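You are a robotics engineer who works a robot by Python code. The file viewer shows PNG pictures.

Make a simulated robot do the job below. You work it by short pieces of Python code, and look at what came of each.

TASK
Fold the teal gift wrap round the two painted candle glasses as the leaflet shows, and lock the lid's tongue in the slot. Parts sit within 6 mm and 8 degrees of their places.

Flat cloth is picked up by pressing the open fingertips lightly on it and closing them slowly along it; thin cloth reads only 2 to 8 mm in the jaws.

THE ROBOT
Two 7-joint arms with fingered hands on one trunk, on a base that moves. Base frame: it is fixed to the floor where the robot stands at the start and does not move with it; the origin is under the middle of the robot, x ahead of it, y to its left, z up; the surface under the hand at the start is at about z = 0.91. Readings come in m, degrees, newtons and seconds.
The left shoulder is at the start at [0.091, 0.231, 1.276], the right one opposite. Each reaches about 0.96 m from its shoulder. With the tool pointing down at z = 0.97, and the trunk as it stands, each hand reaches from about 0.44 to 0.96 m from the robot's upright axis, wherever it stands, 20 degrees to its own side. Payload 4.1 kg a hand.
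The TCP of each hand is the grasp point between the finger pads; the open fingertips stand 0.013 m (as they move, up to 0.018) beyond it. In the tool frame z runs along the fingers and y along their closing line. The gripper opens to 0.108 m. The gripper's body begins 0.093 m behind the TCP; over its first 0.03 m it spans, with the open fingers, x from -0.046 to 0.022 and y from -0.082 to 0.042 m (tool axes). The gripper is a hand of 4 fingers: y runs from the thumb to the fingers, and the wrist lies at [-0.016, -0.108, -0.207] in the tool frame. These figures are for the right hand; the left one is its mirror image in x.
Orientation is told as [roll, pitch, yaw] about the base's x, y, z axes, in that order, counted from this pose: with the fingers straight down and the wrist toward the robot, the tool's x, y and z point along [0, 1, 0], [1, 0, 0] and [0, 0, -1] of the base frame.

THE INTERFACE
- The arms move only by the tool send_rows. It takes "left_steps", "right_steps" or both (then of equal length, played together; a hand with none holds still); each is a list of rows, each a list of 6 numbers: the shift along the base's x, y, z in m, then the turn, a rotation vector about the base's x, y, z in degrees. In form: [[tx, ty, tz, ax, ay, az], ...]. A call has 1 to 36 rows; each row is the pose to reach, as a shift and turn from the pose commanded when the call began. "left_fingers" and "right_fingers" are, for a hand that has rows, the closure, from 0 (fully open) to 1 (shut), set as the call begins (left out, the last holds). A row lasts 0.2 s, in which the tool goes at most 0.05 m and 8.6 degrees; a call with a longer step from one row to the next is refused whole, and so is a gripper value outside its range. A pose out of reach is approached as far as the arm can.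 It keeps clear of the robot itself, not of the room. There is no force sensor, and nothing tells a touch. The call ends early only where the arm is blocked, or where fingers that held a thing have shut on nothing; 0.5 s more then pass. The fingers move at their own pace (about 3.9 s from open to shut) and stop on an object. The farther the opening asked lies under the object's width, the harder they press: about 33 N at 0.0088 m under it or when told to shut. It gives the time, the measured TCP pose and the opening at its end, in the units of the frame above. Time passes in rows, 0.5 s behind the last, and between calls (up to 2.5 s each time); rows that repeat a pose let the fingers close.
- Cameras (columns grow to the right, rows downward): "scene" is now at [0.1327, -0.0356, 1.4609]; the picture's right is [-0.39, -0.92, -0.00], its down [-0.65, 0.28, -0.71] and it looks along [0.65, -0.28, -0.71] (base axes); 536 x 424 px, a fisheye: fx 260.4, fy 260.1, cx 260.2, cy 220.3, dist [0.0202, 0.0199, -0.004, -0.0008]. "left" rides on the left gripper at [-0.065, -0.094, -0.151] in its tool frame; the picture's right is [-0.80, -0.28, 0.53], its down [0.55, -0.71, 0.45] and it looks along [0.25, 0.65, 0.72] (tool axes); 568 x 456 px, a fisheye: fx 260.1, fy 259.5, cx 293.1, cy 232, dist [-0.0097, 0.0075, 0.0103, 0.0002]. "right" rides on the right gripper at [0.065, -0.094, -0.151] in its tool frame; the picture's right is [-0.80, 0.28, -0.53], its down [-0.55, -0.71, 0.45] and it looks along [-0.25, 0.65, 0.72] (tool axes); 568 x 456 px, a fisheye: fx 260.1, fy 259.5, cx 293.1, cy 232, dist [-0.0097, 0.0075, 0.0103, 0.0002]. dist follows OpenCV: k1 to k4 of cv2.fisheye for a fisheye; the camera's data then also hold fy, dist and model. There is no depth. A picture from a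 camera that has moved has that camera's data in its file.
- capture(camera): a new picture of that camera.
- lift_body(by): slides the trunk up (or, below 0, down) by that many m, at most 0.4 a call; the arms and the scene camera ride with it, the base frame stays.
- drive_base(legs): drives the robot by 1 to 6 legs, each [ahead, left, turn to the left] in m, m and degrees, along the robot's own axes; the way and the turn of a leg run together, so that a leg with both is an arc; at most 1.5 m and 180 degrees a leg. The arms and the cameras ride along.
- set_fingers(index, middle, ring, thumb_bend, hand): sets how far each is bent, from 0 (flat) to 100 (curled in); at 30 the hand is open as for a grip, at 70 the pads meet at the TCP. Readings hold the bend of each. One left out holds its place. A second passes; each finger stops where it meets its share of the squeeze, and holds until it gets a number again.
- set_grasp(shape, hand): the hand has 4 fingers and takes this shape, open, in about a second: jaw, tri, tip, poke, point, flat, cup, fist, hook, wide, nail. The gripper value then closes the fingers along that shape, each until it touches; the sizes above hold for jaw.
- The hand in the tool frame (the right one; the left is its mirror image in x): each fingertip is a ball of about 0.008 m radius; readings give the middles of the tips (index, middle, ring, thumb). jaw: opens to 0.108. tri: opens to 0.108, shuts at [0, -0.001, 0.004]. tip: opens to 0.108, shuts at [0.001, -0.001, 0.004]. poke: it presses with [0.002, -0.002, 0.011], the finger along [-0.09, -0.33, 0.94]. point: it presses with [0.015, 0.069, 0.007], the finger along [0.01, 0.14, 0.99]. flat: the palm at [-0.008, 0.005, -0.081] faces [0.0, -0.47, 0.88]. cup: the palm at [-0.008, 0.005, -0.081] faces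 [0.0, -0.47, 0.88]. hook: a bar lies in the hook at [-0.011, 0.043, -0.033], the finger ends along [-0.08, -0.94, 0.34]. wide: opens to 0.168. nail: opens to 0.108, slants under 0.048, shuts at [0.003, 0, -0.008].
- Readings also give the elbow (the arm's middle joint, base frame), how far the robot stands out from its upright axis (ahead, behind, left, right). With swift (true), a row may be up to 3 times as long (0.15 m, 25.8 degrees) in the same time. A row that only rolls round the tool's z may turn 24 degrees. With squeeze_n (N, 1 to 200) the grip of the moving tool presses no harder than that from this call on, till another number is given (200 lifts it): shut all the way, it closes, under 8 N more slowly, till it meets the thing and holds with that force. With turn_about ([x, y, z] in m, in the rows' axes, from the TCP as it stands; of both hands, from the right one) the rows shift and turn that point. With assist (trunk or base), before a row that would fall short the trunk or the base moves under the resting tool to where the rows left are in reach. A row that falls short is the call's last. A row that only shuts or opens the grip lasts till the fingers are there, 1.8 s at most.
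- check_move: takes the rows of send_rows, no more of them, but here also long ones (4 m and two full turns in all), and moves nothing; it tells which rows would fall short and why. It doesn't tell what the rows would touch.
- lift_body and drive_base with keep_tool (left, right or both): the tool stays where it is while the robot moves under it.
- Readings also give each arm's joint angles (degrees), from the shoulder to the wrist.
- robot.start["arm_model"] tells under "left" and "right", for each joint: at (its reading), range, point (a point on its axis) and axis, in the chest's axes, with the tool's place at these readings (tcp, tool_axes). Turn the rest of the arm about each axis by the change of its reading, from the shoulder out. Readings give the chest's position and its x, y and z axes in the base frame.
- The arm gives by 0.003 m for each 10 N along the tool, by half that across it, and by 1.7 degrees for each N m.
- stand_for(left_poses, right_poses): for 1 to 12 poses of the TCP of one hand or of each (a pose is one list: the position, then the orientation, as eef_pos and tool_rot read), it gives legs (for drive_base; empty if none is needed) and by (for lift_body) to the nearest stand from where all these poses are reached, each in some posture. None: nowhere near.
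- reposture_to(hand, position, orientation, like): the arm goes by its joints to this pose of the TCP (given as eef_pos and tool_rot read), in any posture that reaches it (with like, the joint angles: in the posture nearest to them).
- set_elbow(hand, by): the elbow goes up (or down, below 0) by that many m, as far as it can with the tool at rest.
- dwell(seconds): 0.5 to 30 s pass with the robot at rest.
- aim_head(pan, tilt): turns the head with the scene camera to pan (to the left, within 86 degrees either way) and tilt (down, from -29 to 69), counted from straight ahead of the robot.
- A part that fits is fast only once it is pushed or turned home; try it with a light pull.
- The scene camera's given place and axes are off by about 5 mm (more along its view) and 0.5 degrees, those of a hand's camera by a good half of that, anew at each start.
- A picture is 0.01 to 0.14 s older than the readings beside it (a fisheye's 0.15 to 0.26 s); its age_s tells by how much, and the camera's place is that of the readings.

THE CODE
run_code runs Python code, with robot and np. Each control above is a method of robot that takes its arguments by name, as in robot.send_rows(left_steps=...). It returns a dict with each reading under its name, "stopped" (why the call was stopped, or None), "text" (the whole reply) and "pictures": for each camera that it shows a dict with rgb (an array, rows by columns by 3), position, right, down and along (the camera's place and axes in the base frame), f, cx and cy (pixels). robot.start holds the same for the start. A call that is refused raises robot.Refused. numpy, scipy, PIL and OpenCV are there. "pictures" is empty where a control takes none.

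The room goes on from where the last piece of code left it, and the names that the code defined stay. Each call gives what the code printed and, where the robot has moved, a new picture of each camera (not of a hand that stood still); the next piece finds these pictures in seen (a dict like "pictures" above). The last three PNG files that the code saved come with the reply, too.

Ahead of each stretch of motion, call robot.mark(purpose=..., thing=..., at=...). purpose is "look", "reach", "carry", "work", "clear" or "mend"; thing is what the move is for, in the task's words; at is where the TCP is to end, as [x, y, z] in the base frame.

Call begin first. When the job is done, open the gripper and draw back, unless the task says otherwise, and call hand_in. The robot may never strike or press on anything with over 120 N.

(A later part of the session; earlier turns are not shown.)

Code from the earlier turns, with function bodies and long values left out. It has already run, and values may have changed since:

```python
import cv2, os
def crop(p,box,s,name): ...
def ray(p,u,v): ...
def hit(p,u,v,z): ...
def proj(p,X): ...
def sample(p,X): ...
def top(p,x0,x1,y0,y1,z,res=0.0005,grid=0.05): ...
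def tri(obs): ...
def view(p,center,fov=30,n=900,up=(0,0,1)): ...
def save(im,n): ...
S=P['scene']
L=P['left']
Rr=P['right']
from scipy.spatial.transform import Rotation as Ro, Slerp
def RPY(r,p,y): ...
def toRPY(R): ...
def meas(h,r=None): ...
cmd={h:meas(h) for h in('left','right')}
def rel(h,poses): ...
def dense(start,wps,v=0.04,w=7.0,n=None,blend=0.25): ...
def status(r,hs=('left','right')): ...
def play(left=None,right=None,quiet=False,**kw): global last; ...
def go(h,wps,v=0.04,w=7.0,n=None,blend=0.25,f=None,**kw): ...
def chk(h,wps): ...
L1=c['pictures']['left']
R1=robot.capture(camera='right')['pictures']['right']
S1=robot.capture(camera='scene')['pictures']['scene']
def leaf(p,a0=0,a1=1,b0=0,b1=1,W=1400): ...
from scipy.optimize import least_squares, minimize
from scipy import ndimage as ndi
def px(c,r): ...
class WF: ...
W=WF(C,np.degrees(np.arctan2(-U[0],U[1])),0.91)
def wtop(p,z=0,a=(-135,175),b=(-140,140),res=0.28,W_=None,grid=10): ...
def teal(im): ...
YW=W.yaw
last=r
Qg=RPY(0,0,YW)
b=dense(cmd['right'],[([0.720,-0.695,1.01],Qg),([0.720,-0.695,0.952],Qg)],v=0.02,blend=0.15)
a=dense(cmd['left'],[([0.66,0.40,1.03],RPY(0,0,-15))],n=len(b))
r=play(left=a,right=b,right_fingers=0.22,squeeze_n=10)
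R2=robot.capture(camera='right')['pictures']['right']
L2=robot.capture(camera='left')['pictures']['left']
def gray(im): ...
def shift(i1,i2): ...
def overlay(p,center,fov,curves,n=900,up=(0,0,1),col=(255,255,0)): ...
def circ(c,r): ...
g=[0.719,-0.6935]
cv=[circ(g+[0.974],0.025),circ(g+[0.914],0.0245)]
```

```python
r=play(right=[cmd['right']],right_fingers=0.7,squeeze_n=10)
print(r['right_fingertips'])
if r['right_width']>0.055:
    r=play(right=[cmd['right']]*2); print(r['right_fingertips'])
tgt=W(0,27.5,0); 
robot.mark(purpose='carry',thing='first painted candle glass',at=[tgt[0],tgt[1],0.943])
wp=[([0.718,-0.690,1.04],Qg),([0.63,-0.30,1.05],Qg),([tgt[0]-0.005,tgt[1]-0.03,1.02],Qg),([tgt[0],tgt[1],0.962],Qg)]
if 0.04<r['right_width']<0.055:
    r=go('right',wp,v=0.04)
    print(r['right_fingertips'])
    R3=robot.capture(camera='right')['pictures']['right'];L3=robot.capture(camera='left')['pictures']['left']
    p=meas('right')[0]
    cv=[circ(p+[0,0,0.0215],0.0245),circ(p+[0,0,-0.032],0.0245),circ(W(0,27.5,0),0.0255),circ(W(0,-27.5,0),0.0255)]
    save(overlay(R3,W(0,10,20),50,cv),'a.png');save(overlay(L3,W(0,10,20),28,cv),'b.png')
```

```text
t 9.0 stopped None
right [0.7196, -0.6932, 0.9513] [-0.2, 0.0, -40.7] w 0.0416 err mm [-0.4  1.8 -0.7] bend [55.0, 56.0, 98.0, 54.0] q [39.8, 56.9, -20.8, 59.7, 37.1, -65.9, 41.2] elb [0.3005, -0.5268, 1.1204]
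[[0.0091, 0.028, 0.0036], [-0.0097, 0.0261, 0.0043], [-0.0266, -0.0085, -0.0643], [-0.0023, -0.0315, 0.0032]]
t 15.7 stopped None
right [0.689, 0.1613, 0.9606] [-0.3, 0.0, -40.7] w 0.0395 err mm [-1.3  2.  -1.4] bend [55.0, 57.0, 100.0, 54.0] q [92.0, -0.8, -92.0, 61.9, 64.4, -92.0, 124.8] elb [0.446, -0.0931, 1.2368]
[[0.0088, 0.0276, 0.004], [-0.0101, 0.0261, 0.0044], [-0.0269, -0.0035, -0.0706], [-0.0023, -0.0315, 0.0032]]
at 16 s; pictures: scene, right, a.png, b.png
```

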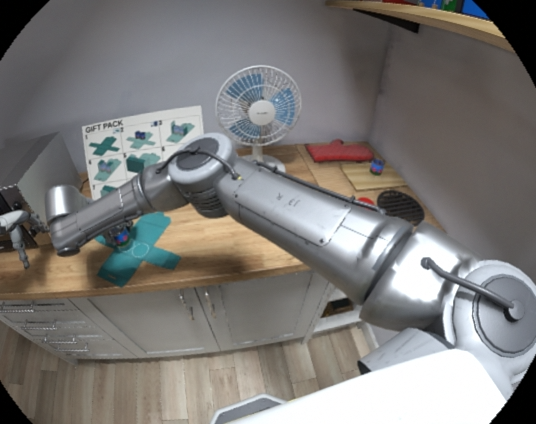

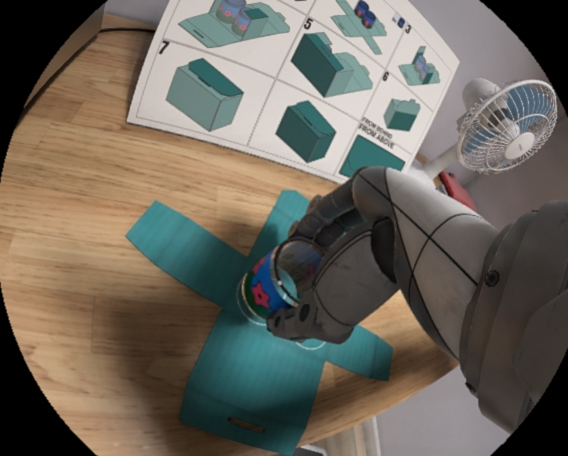

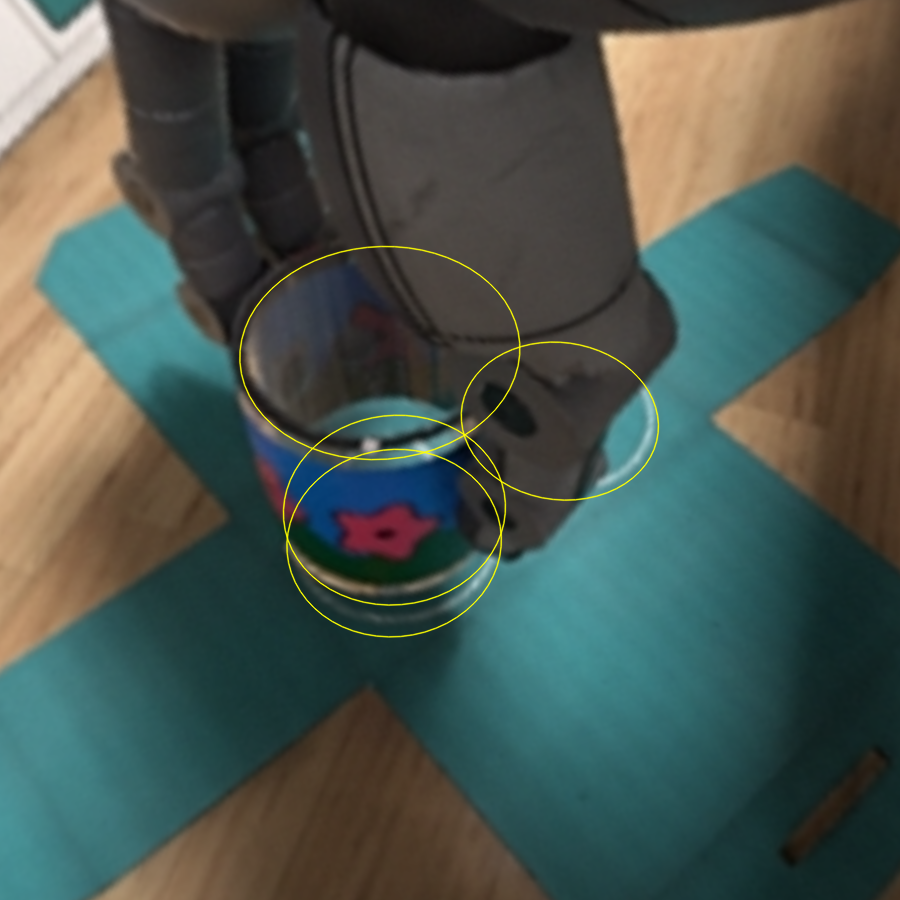

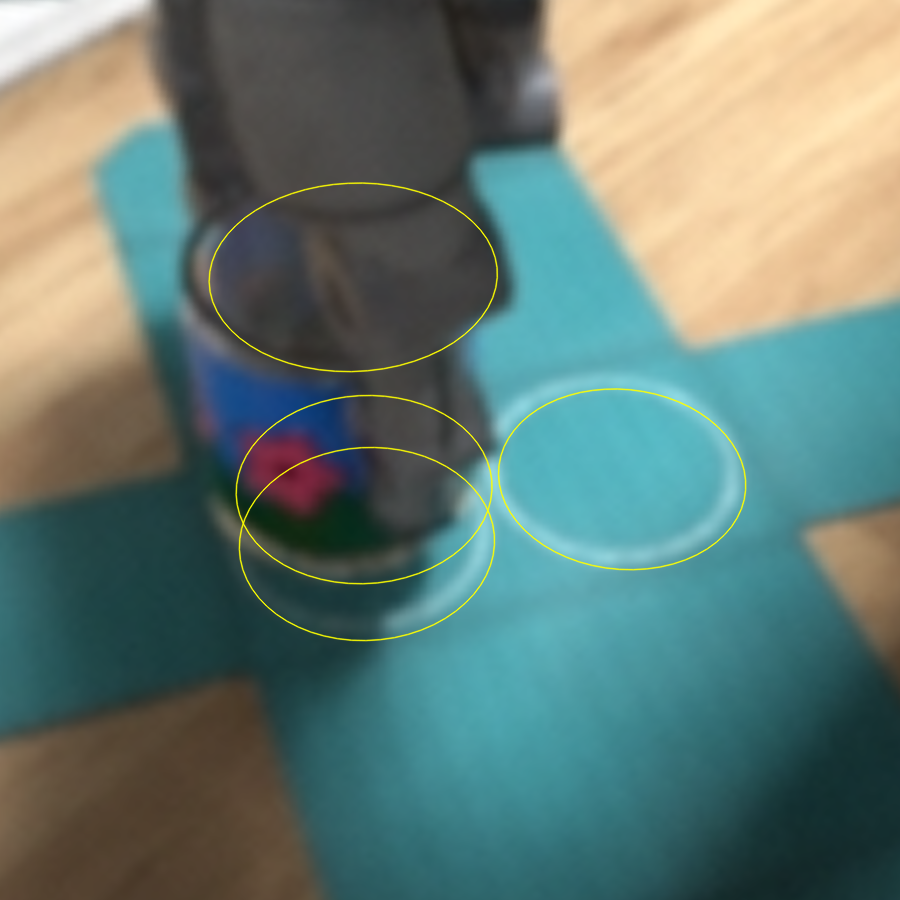

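```python
S3=robot.capture(camera='scene')['pictures']['scene']
names=['hb','ha','sc','se','sw','fc','fe','fw','lc','le','lw','rb','rr']
d0=np.array([56.5,27.5,122,156,21,98.5,127,50.5,133,147.5,42.5,27.5,25.5])
def edges(d):
    hb,ha,sc,se,sw,fc,fe,fw,lc,le,lw=d[:11]; E=[]
    for s in(1,-1):
        E+=[((ha,s*hb),(lc,s*hb)),((lc,s*hb),(le,s*lw)),((le,s*lw),(le,s*17)),((-ha,s*hb),(-fc,s*hb)),((-fc,s*hb),(-fe,s*fw)),((-fe,s*fw),(-fe,0)),
            ((ha,s*hb),(ha,s*sc)),((-ha,s*hb),(-ha,s*sc)),((ha,s*sc),(sw,s*se)),((-ha,s*sc),(-sw,s*se)),((sw,s*se),(-sw,s*se))]
    return np.array(E,float)
def enorm(E):
    t=E[:,1]-E[:,0];t/=np.linalg.norm(t,axis=1)[:,None];n=np.stack([-t[:,1],t[:,0]],1)
    return n*np.sign((n*E.mean(1)).sum(1))[:,None]
def lin(im): return (im/255.)**2.2
def samp(p,X):
    uv=proj(p,X); return np.stack([ndi.map_coordinates(p['rgb'][...,c].astype(float),[uv[...,1],uv[...,0]],order=1) for c in range(3)],-1),uv
def extract(p,Wf):
    E=edges(d0);N=enorm(E);obs=[]
    dist=np.linalg.norm(p['position']-Wf.c); span=5+dist*11
    ts=np.linspace(-span,span,61)
    for i,(e,n) in enumerate(zip(E,N)):
        Ln=np.linalg.norm(e[1]-e[0])
        for s in np.arange(6,Ln-5,4):
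            q=e[0]+(e[1]-e[0])*s/Ln; pts=q+ts[:,None]*n
            col,uv=samp(p,Wf(np.c_[pts,0*ts]))
            ci,co=col[:6].mean(0),col[-6:].mean(0)
            if not(ci[1]>1.35*ci[0] and ci[1]>30 and co[0]>1.2*co[2] and co[0]<250 and co[0]>50): continue
            f=(col-ci)@(co-ci)/((co-ci)@(co-ci))
            k=np.where((f[:-1]<.5)&(f[1:]>=.5))[0]
            if len(k)!=1: continue
            k=k[0];w=(.5-f[k])/(f[k+1]-f[k]);u=uv[k]*(1-w)+uv[k+1]*w
            obs.append((i,*u))
    return obs
def extract_rings(p,Wf):
    obs=[];ts=np.linspace(-3,3,31)
    for j,s in enumerate((1,-1)):
        for an in np.radians(np.arange(0,360,10)):
            n=np.array([np.cos(an),np.sin(an)])
            if n[1]*s<-0.85: continue
            pts=np.array([0,27.5*s])+(25.5+ts[:,None])*n
            col,uv=samp(p,Wf(np.c_[pts,0*ts])); f=ndi.gaussian_filter1d(col[:,0],2)
            k=f.argmax()
            if 3<k<27 and col[0,1]>1.3*col[0,0] and col[-1,1]>1.3*col[-1,0] and f[k]>1.25*max(f[0],f[-1]): obs.append((100+j,*uv[k]))
    return obs
def camR(p): return np.stack([p['right'],p['down'],p['along']],1)
def corr(p,e):
    q=dict(p);Rc=camR(p);q['position']=p['position']+Rc@e[:3]*0.001
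    Rn=Rc@Ro.from_rotvec(e[3:6],degrees=True).as_matrix();q['right'],q['down'],q['along']=Rn.T;return q
def resid(p,ob,Wf,d,th,bias):
    ids,rc=ob; rw=rc@camR(p).T; o=Wf.inv(p['position']); rw=rw@Wf.R
    E=edges(d);N=enorm(E);ise=ids<100;ii=np.where(ise,ids,0)
    facing=((o[:2]-E[ii,0])*N[ii]).sum(1)>0
    z=np.where(ise&facing,-th,0);X=o+rw*((z-o[2])/rw[:,2])[:,None]
    re=((X[:,:2]-E[ii,0])*N[ii]).sum(1)
    rr=np.hypot(X[:,0],X[:,1]-np.where(ids==100,1,-1)*d[11])-d[12]
    sc=np.linalg.norm(X-o,axis=1)/260
    return np.where(ise,re/sc-bias,rr/sc)
def pack(p,obs): return np.array([o[0] for o in obs]),np.array([ray(p,o[1],o[2])@camR(p) for o in obs])
def prep(p):
    Wf=W
    for it in range(3):
        ob=pack(p,extract(p,Wf))
        s=least_squares(lambda x:resid(p,ob,WF(Wf.c[:2]+x[:2]*.001,Wf.yaw+x[2],Wf.c[2]),d0,0,0),np.zeros(3),loss='soft_l1',f_scale=0.5).x
        Wf=WF(Wf.c[:2]+s[:2]*.001,Wf.yaw+s[2],Wf.c[2])
    return pack(p,extract(p,Wf)+extract_rings(p,Wf))
VIEWS=[(k,p,prep(p)) for k,p in[(0,L),(0,L1),(0,L2),(0,L3),(1,Rr),(1,R3),(2,S),(2,S1),(2,S3)]]
print([(len(v[2][0]),(v[2][0]>=100).sum()) for v in VIEWS])
W0=W
def BA(VIEWS,extra=None,nx=0):
    nv=len(VIEWS)
    def un(x): return WF(W0.c[:2]+x[:2]*.001,W0.yaw+x[3],W0.c[2]+x[2]*.001),d0+x[4:17],x[17],x[18:21],x[21:39].reshape(3,6),x[39:39+6*nv].reshape(nv,6)
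    def f(x):
        Wf,d,th,bias,ce,ve=un(x);out=[]
        for (k,p,ob),e in zip(VIEWS,ve):
            r=resid(corr(p,ce[k]+e),ob,Wf,d,th,bias[k])/0.35
            out.append(np.sign(r)*np.sqrt(2*(np.sqrt(1+r*r)-1)))
        out+=[(ce/np.array([[2.5]*3+[.3]*3]*2+[[5,5,7]+[.5]*3])).ravel(),(ve/np.array([.6]*3+[.12]*3)).ravel(),x[4:17]/5,[(th-1.5)/2]]
        if extra: out.append(extra(x,ce,ve))
        return np.concatenate(out)
    s=least_squares(f,np.zeros(39+6*nv+nx));sd=np.sqrt(np.diag(np.linalg.inv(s.jac.T@s.jac)))
    Wf,d,th,bias,ce,ve=un(s.x)
    print('cost',s.cost,len(s.fun),'W',Wf.c,Wf.yaw,'sd',sd[:4]);print(dict(zip(names,d.round(1))),'th',th,sd[17],bias);print(ce);print(sd[21:39].reshape(3,6));print(ve.round(2))
    return Wf,d,ce,ve,s
Wf,d1,CE,ve,s=BA(VIEWS)
```

```text
[(183, np.int64(0)), (223, np.int64(58)), (204, np.int64(4)), (184, np.int64(5)), (146, np.int64(0)), (185, np.int64(18)), (218, np.int64(0)), (218, np.int64(0)), (161, np.int64(0))]
cost 353.10410359864136 1808 W [0.6723 0.1371 0.9113] -41.05440124477855 sd [1.4053 1.3705 1.777  0.0957]
{'hb': np.float64(56.0), 'ha': np.float64(27.3), 'sc': np.float64(122.5), 'se': np.float64(155.6), 'sw': np.float64(22.5), 'fc': np.float64(95.7), 'fe': np.float64(125.6), 'fw': np.float64(50.5), 'lc': np.float64(131.8), 'le': np.float64(145.4), 'lw': np.float64(41.6), 'rb': np.float64(27.0), 'rr': np.float64(24.8)} th 0.9777136734734005 0.15779269422147535 [-0.2335 -0.024  -0.1568]
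[[ 2.2578 -1.1282  2.1184 -0.0039  0.2251  0.2867]
 [-0.6754 -0.8409 -3.1208 -0.0551  0.1788 -0.0234]
 [ 0.8947  1.6538 -2.4634 -0.2933  0.1041 -0.0075]]
[[1.5582 1.5563 1.6454 0.0821 0.0831 0.0908]
 [1.5527 1.5339 1.6238 0.102  0.0961 0.1036]
 [2.098  1.8573 2.2775 0.0918 0.1259 0.1038]]
[[-0.13  0.31 -0.18 -0.16 -0.14  0.03]
 [-0.22 -0.39  0.76 -0.06  0.07  0.02]
 [ 0.39 -0.13 -0.31  0.09  0.05 -0.06]
 [ 0.1   0.15 -0.15  0.14  0.04  0.05]
 [ 0.18 -0.16 -0.09  0.04 -0.03  0.04]
 [-0.22  0.11 -0.09 -0.05  0.06 -0.05]
 [-0.12 -0.1   0.03 -0.    0.01 -0.04]
 [ 0.04 -0.04  0.13  0.01  0.01 -0.03]
 [ 0.1   0.17 -0.18 -0.02 -0.01  0.06]]
at 16 s; pictures: none, as the robot has not moved
```

```python
W=Wf
R3c=corr(R3,CE[1]+ve[5]);L3c=corr(L3,CE[0]+ve[3])
p,Q=meas('right');print(W.inv(p))
gc=p+Q@np.array([0.001,-0.0015,0]);print(W.inv(gc))
tips=[[p+Q@np.array(t)] for t in last['right_fingertips']]
cv=[circ(gc+[0,0,0.0225],0.0245),circ(gc+[0,0,-0.031],0.024),circ(W(0,27,0),0.0248),circ(W(0,-27,0),0.0248)]+tips
save(overlay(R3c,W(0,20,30),40,cv),'a.png');save(overlay(L3c,W(0,20,30),22,cv),'b.png')
save(wtop(R3c,0,(-135,175),(-160,160),0.3),'c.png')
```

```text
[-3.3021 29.277  49.3349]
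[-4.8083 30.2677 49.3297]
at 16 s; pictures: a.png, b.png, c.png
```

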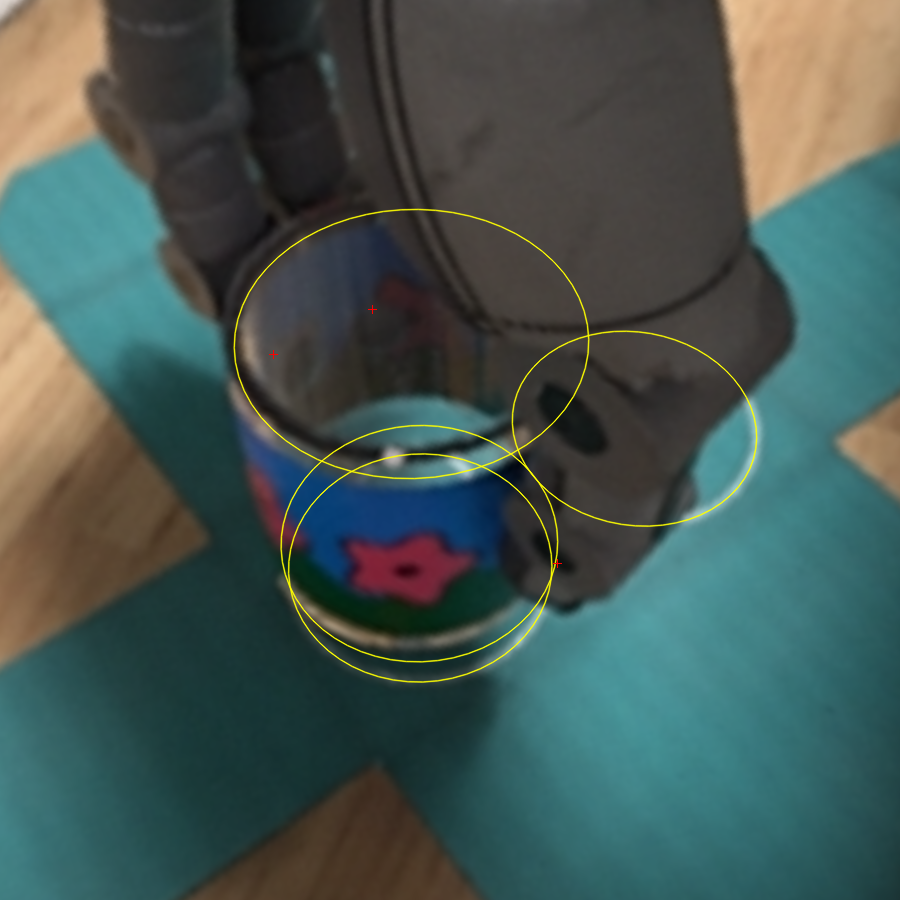

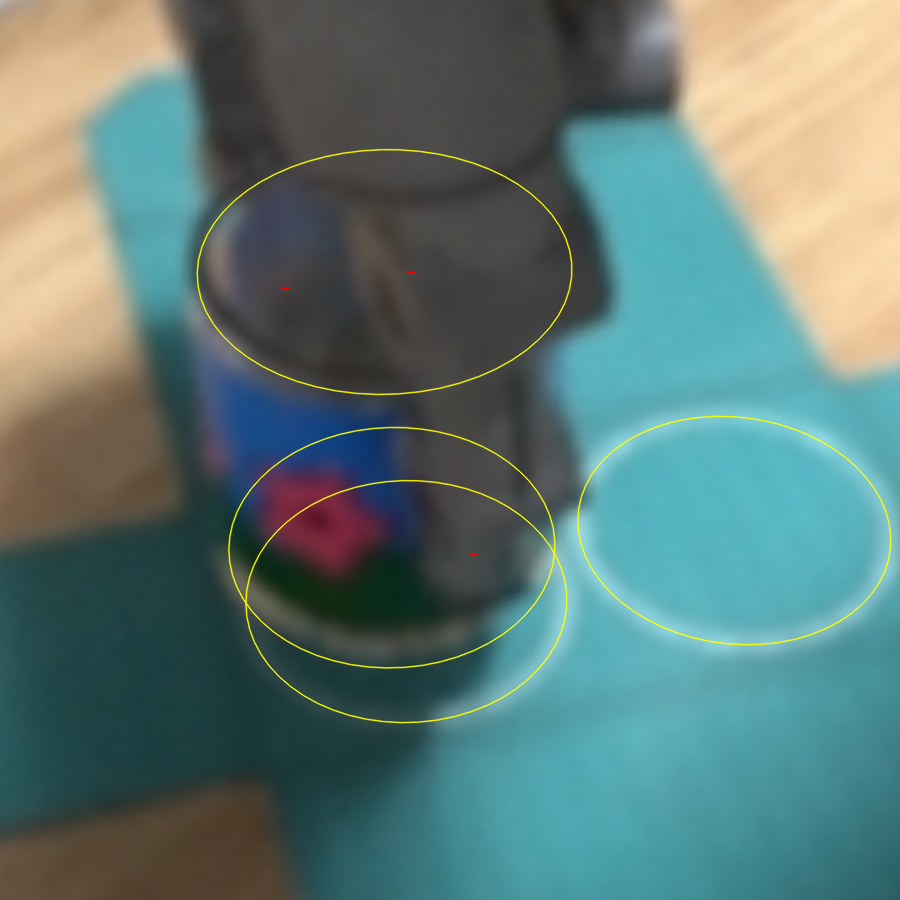

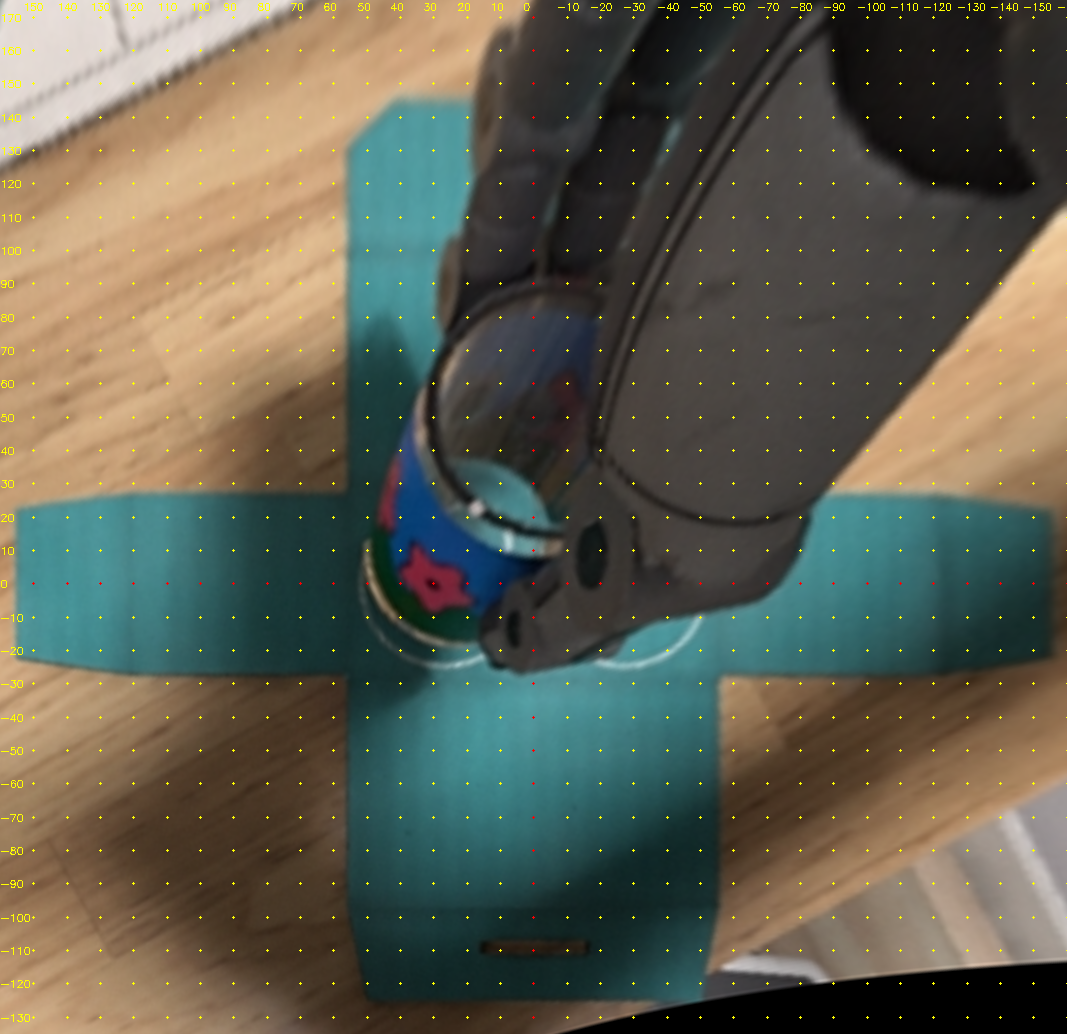

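```python
def dW(a,b,z): return W.R@np.array([a,b,z])*0.001
CI={'left':0,'right':1,'scene':2}
def cap(k): return corr(robot.capture(camera=k)['pictures'][k],CE[CI[k]])
p0=cmd['right'][0]
r=play(right=[(p0+dW(2,-2.6,-6),Qg),(p0+dW(2.8,-3.7,-13),Qg),(p0+dW(2.8,-3.7,-17),Qg),(p0+dW(2.8,-3.7,-19.5),Qg)])
R4=cap('right');L4=corr(robot.capture(camera='left')['pictures']['left'],CE[0]+ve[3])
print(W.inv(meas('right')[0]),r['right_fingertips'])
cv=[circ(W(0,27,54),0.0245),circ(W(0,27,0),0.0248),circ(W(0,-27,0),0.0248)]
save(overlay(R4,W(0,20,30),40,cv[::2]),'a.png');save(overlay(L4,W(0,20,30),22,cv[::2]),'b.png')
```

```text
t 16.9 stopped None
right [0.6885, 0.1559, 0.9425] [-0.3, -0.1, -40.6] w 0.0401 err mm [-1.5  1.2  0. ] bend [55.0, 57.0, 100.0, 55.0] q [90.3, -1.0, -92.9, 61.8, 63.2, -91.1, 125.4] elb [0.4467, -0.0912, 1.2265]
[-0.1326 24.8766 31.2349] [[0.0088, 0.0276, 0.004], [-0.0101, 0.0261, 0.0044], [-0.0269, -0.0035, -0.0706], [-0.0023, -0.0315, 0.0032]]
at 17 s; pictures: scene, right, a.png, b.png
```

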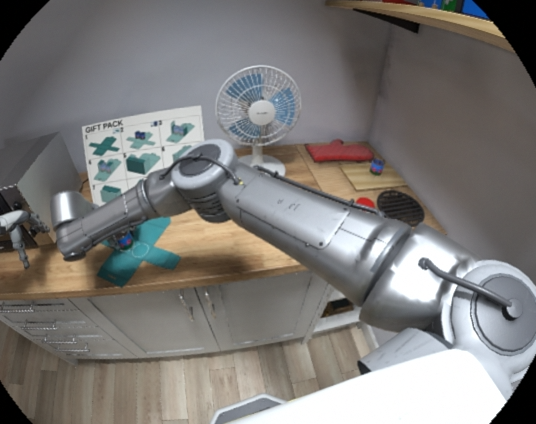

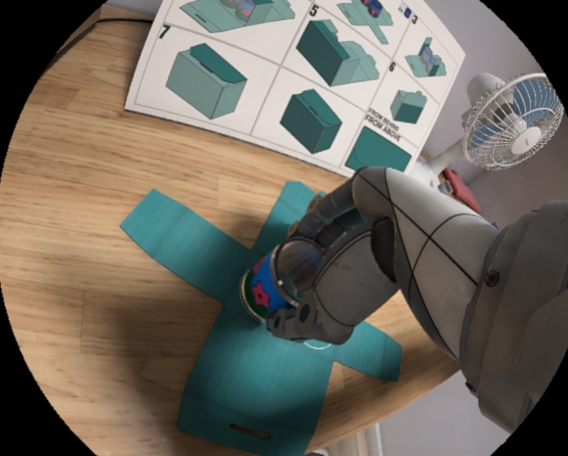

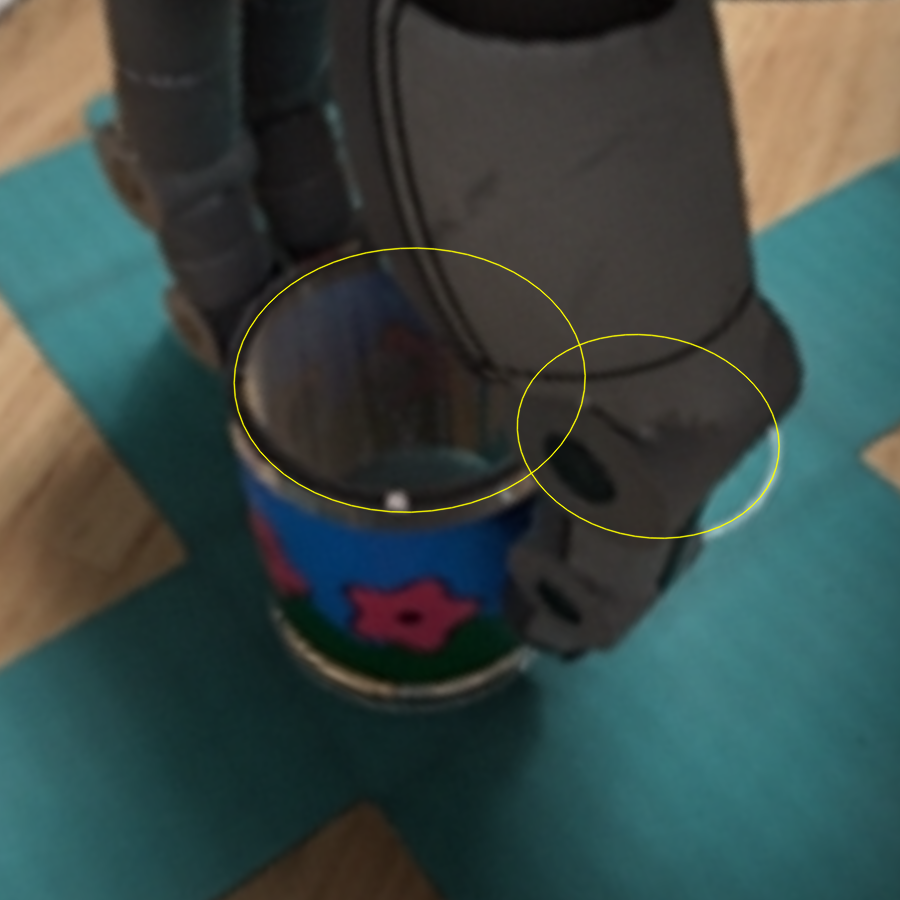

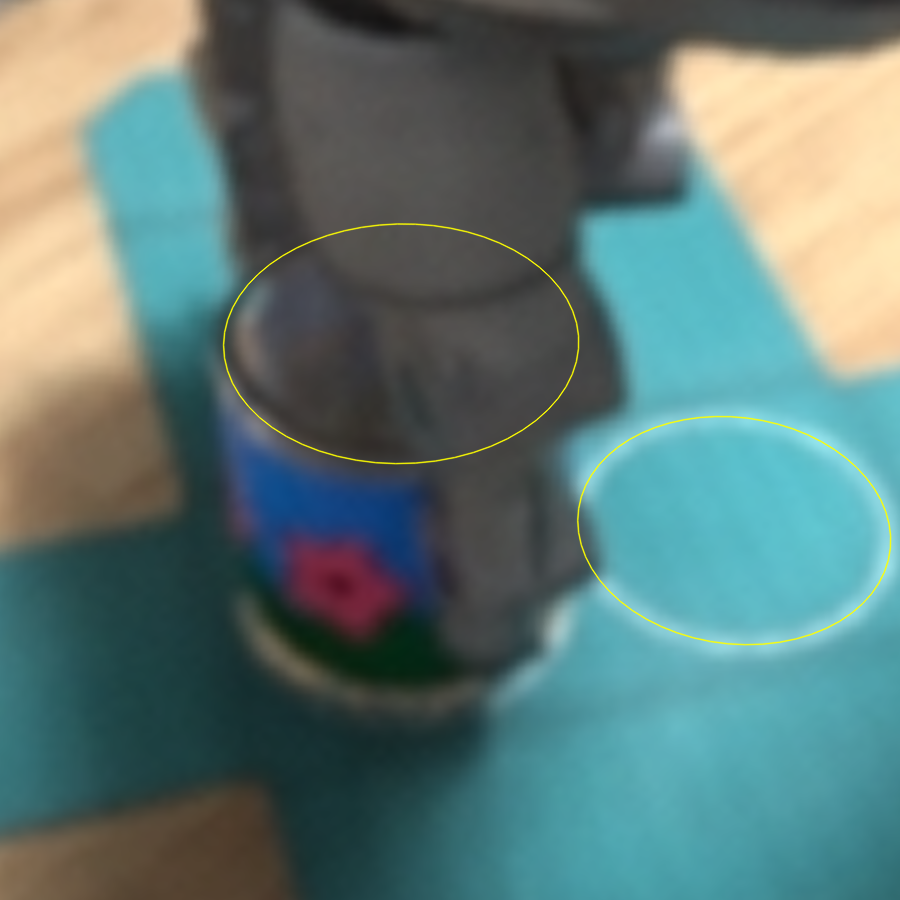

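```python
pl1=cmd['right'][0].copy()
robot.mark(purpose='clear',thing='first painted candle glass',at=list(map(float,pl1+[0,0,0.07])))
r=play(right=[cmd['right']],right_fingers=0.27)
g2=np.array([0.6915,-0.763,0.952])
robot.mark(purpose='reach',thing='second painted candle glass',at=list(g2))
wp=[(pl1+[0,0,0.085],Qg),([0.63,-0.30,1.05],Qg),(g2+[0,0,0.085],Qg),(g2,Qg)]
path=dense(cmd['right'],wp,v=0.04)
print(len(path)); print(np.array([p for p,_ in path[-7:]])-g2)
r=play(right=path)
R5=cap('right');p,Q=meas('right')
save(overlay(R5,p,40,[circ(p+[0,0,0.0225],0.0245),circ(p+[0,0,-0.031],0.024)]),'a.png')
L5=corr(robot.capture(camera='left')['pictures']['left'],CE[0]+ve[3])
save(overlay(L5,W(0,20,30),22,cv[::2]),'b.png')
```

```text
t 18.8 stopped None
right [0.6885, 0.1559, 0.9429] [-0.3, 0.0, -40.7] w 0.0809 err mm [-1.5  1.2  0.4] bend [41.0, 41.0, 95.0, 40.0] q [90.3, -1.0, -92.8, 61.8, 63.2, -91.2, 125.3] elb [0.4467, -0.0912, 1.2265]
30
[[-0.0146  0.1098  0.0881]
 [-0.0094  0.071   0.087 ]
 [-0.0044  0.033   0.0851]
 [-0.0011  0.0081  0.0704]
 [ 0.      0.      0.0392]
 [ 0.      0.      0.0131]
 [ 0.      0.      0.    ]]
t 25.8 stopped None
right [0.6916, -0.7624, 0.9521] [-0.1, -0.1, -40.8] w 0.081 err mm [0.1 0.6 0.1] bend [41.0, 41.0, 95.0, 40.0] q [65.7, 75.4, -93.7, 56.2, 80.6, -35.3, 51.0] elb [0.2962, -0.5584, 1.2637]
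at 26 s; pictures: scene, right, a.png, b.png
```

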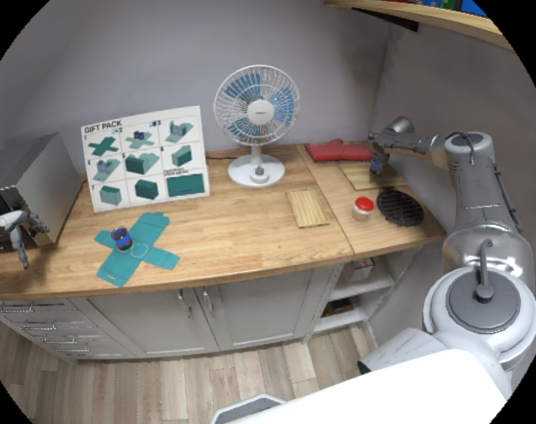

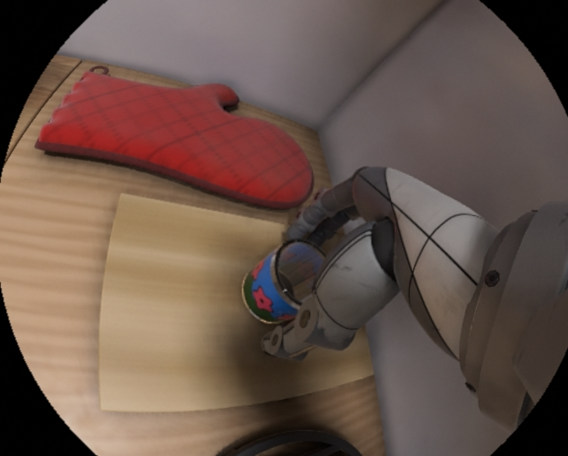

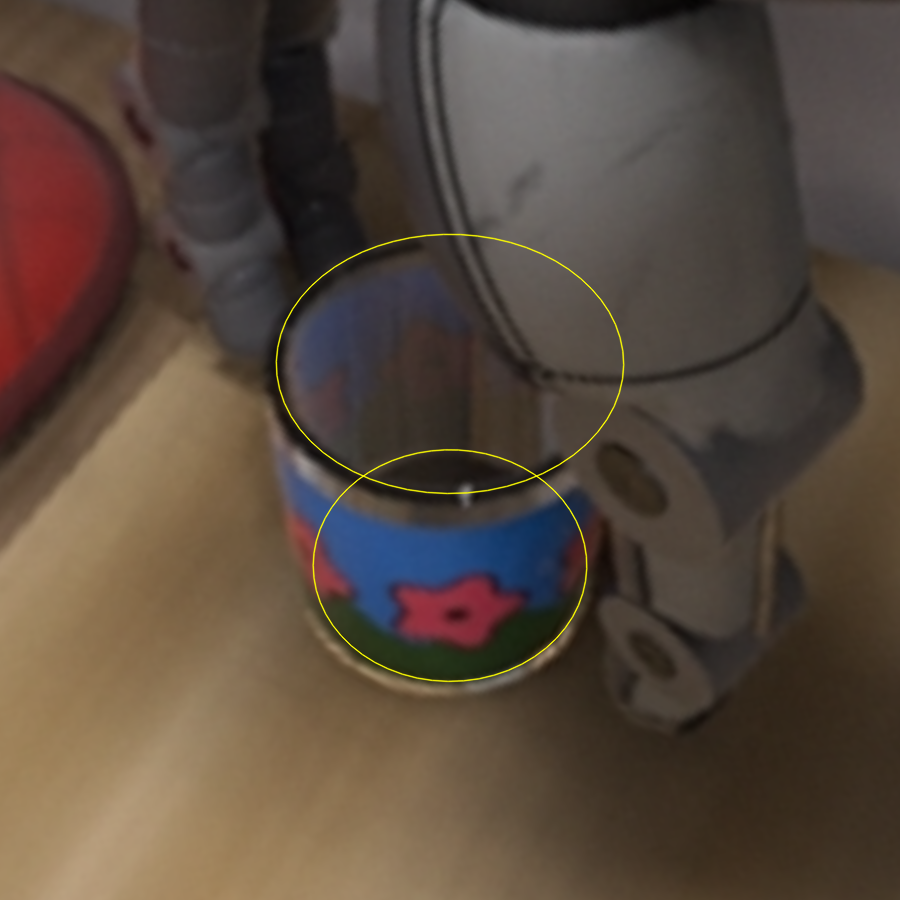

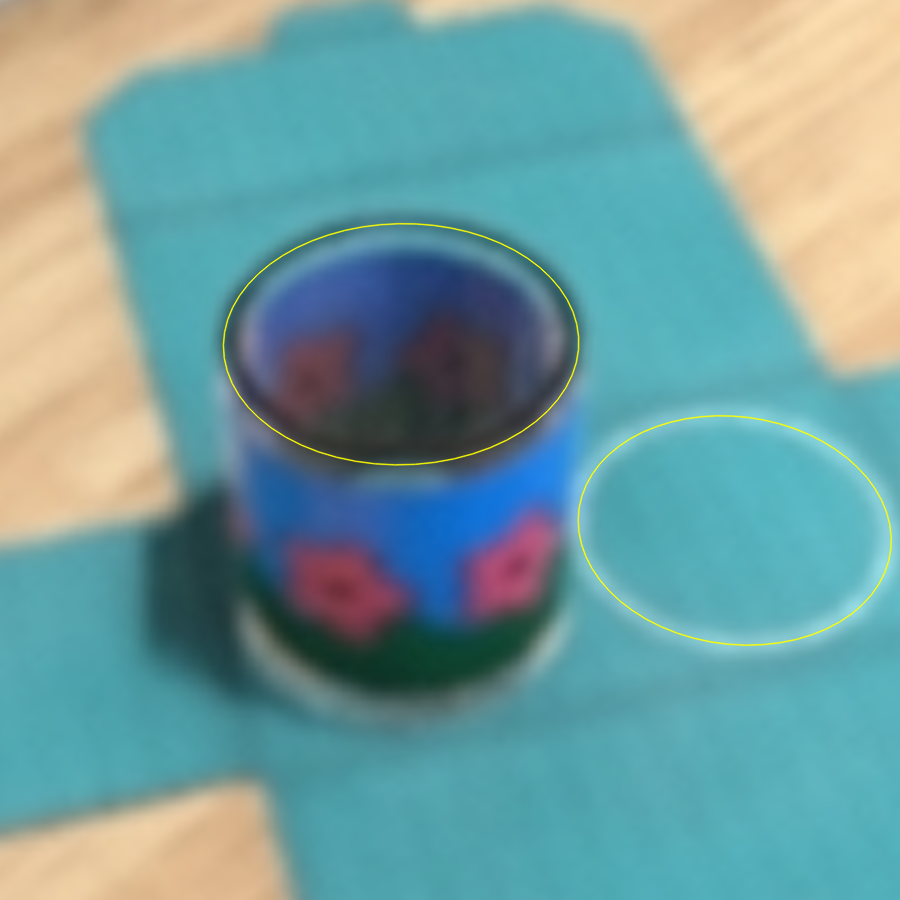

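```python
r=play(right=[cmd['right']],right_fingers=0.7,squeeze_n=10)
print(r['right_fingertips'])
pl2=pl1+dW(0,-54.3,0)
robot.mark(purpose='carry',thing='second painted candle glass',at=list(map(float,pl2)))
if 0.037<r['right_width']<0.05:
    r=go('right',[(g2+[0,0.005,0.085],Qg),([0.63,-0.30,1.05],Qg),(pl2+dW(0,-30,65),Qg),(pl2+dW(0,-4,10),Qg)])
    R6=cap('right');L6=corr(robot.capture(camera='left')['pictures']['left'],CE[0]+ve[3])
    p,Q=meas('right');print(W.inv(p),r['right_fingertips'])
    gc=p+dW(0,2,0)
    cv=[circ(gc+[0,0,0.0228],0.025),circ(gc+[0,0,-0.031],0.0245),circ(W(0,27,54),0.025)]
    save(overlay(R6,W(0,-10,30),45,cv),'a.png');save(overlay(L6,W(0,-10,30),24,cv),'b.png')
```

```text
t 27.5 stopped None
right [0.6914, -0.7626, 0.9519] [-0.1, -0.2, -40.6] w 0.0411 err mm [-0.1  0.4 -0.1] bend [56.0, 56.0, 98.0, 54.0] q [65.7, 75.4, -93.6, 56.2, 80.6, -35.3, 51.0] elb [0.2962, -0.5584, 1.2637]
[[0.0093, 0.0263, 0.0041], [-0.01, 0.027, 0.0045], [-0.0272, -0.0072, -0.0648], [-0.0035, -0.0313, 0.003]]
t 34.4 stopped None
right [0.649, 0.1117, 0.9532] [-0.1, -0.2, -40.6] w 0.0405 err mm [-2.7  1.   0.7] bend [56.0, 57.0, 100.0, 55.0] q [89.3, 9.3, -91.7, 82.8, 61.9, -97.0, 134.4] elb [0.4682, -0.1536, 1.2413]
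[ -0.8895 -34.3967  41.9349] [[0.0093, 0.0263, 0.0041], [-0.01, 0.027, 0.0045], [-0.0262, -0.0049, -0.07], [-0.0035, -0.0313, 0.003]]
at 34 s; pictures: scene, right, a.png, b.png
```

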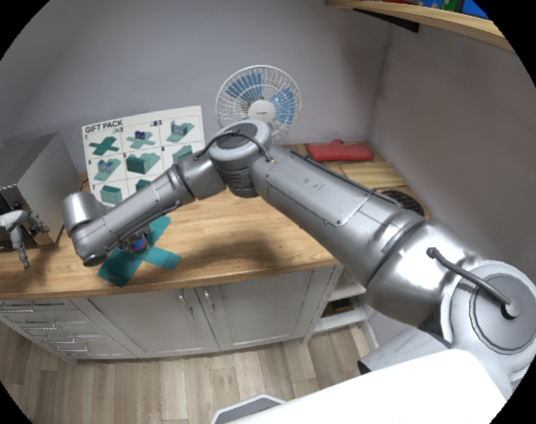

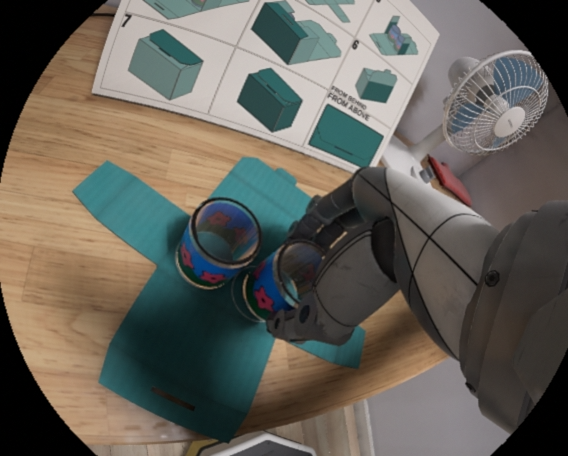

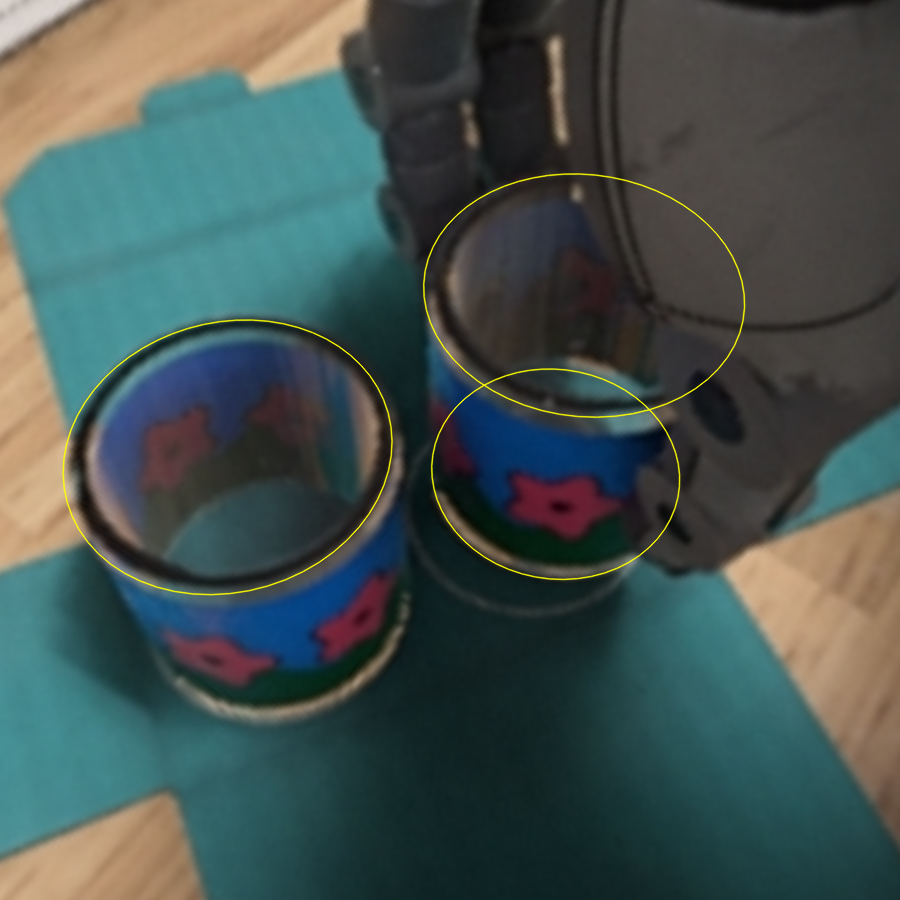

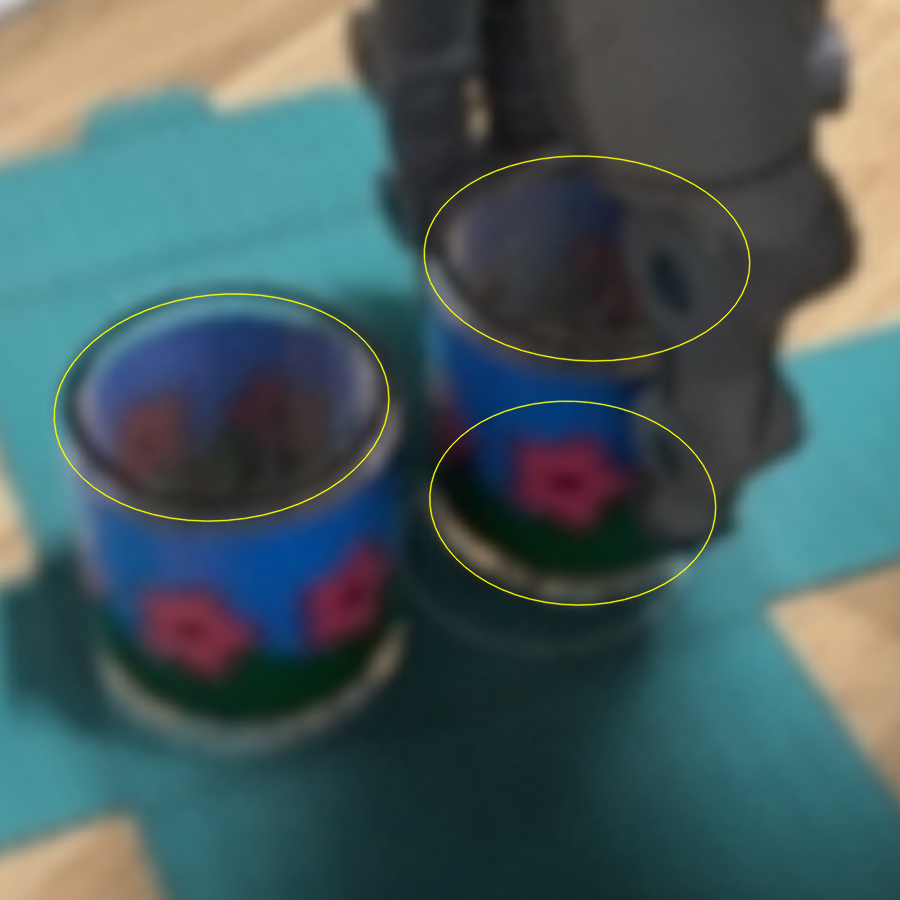

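```python
p0=cmd['right'][0]
r=play(right=[(p0+dW(.5,3.5,-3),Qg),(p0+dW(.7,5.4,-7),Qg),(p0+dW(.7,5.4,-10.7),Qg)])
print(W.inv(meas('right')[0]))
robot.mark(purpose='clear',thing='second painted candle glass',at=list(map(float,pl2+[0,0,0.05])))
r=play(right=[cmd['right']],right_fingers=0.33)
R7=cap('right');L7=corr(robot.capture(camera='left')['pictures']['left'],CE[0]+ve[3])
cv=[circ(W(0,-27,54),0.025),circ(W(0,27,54),0.025)]
save(overlay(R7,W(0,-10,30),45,cv),'a.png')
save(np.hstack([wtop(corr(p,CE[k]+e),0,(130,175),(-30,30),0.15,grid=5) for p,k,e in[(L,0,ve[0]),(L1,0,ve[1]),(L2,0,ve[2]),(Rr,1,ve[4])]]),'b.png')
AM=robot.start['arm_model']
def fk(h,q):
    m=AM[h];Rt=np.eye(3);t=np.zeros(3);pts=[];ax=[]
    for i in range(7):
        a=Rt@np.array(m['axis'][i]);p=Rt@np.array(m['point'][i])+t;pts.append(p);ax.append(a)
        Ri=Ro.from_rotvec(a/np.linalg.norm(a)*np.radians(q[i]-m['at'][i])).as_matrix()
        Rt=Ri@Rt;t=Ri@(t-p)+p
    return Rt@np.array(m['tcp'])+t,Rt@np.array(m['tool_axes']).T,np.array(pts),np.array(ax)
def chest(r=None):
    r=r or last; return np.array(r['chest position']),np.array(r['chest axes']).T
for h in('left','right'):
    p,Q,pts,ax=fk(h,last[h+'_joint angles']);c,A=chest();print(h,c+A@p,meas(h)[0],toRPY(A@Q),(pts-p)@Q,ax@Q)
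```

```text
t 35.5 stopped None
right [0.654, 0.1144, 0.9427] [-0.2, -0.3, -40.6] w 0.0399 err mm [-1.8  0.   0.9] bend [56.0, 57.0, 100.0, 55.0] q [88.6, 8.1, -92.3, 80.5, 61.3, -96.0, 133.7] elb [0.4654, -0.148, 1.2311]
[  1.1076 -29.0768  31.4349]
t 37.1 stopped None
right [0.6552, 0.1138, 0.9421] [-0.2, -0.2, -40.6] w 0.0724 err mm [-0.6 -0.6  0.3] bend [43.0, 43.0, 95.0, 43.0] q [88.6, 8.2, -92.3, 80.5, 61.2, -95.9, 133.7] elb [0.4654, -0.148, 1.2311]
left [0.6595 0.3946 1.0351] [0.6626 0.3928 1.0328] [ -0.1244  -0.476  -14.6416] [[-0.3661 -0.51   -0.218 ]
 [-0.2934 -0.5088 -0.2293]
 [-0.1799 -0.4944 -0.2391]
 [ 0.0815 -0.4296 -0.2574]
 [ 0.1024 -0.3221 -0.2449]
 [ 0.0161 -0.1082 -0.207 ]
 [ 0.0162 -0.0751 -0.163 ]] [[-0.925   0.2391  0.2954]
 [-0.1386  0.5112 -0.8482]
 [-0.9884 -0.1261  0.0856]
 [ 0.1026 -0.1349  0.9855]
 [ 0.0971 -0.9846 -0.1449]
 [ 0.9905  0.1099 -0.0827]
 [-0.     -0.6019 -0.7986]]
right [0.6525 0.1159 0.945 ] [0.6552 0.1138 0.9421] [ -0.0231  -0.5253 -40.6758] [[-0.5886 -0.257  -0.3082]
 [-0.6255 -0.1965 -0.3282]
 [-0.5392 -0.1213 -0.3194]
 [-0.3188  0.0316 -0.2888]
 [-0.2226 -0.0088 -0.2531]
 [-0.0161 -0.1082 -0.207 ]
 [-0.0162 -0.0751 -0.163 ]] [[-0.7235  0.6247 -0.2937]
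 [-0.2433  0.1674  0.9554]
 [ 0.7511  0.6558  0.0764]
 [ 0.2677 -0.1967 -0.9432]
 [ 0.719  -0.6107  0.3315]
 [ 0.6909  0.5774 -0.4351]
 [ 0.      0.6018  0.7987]]
at 37 s; pictures: scene, right, a.png, b.png
```

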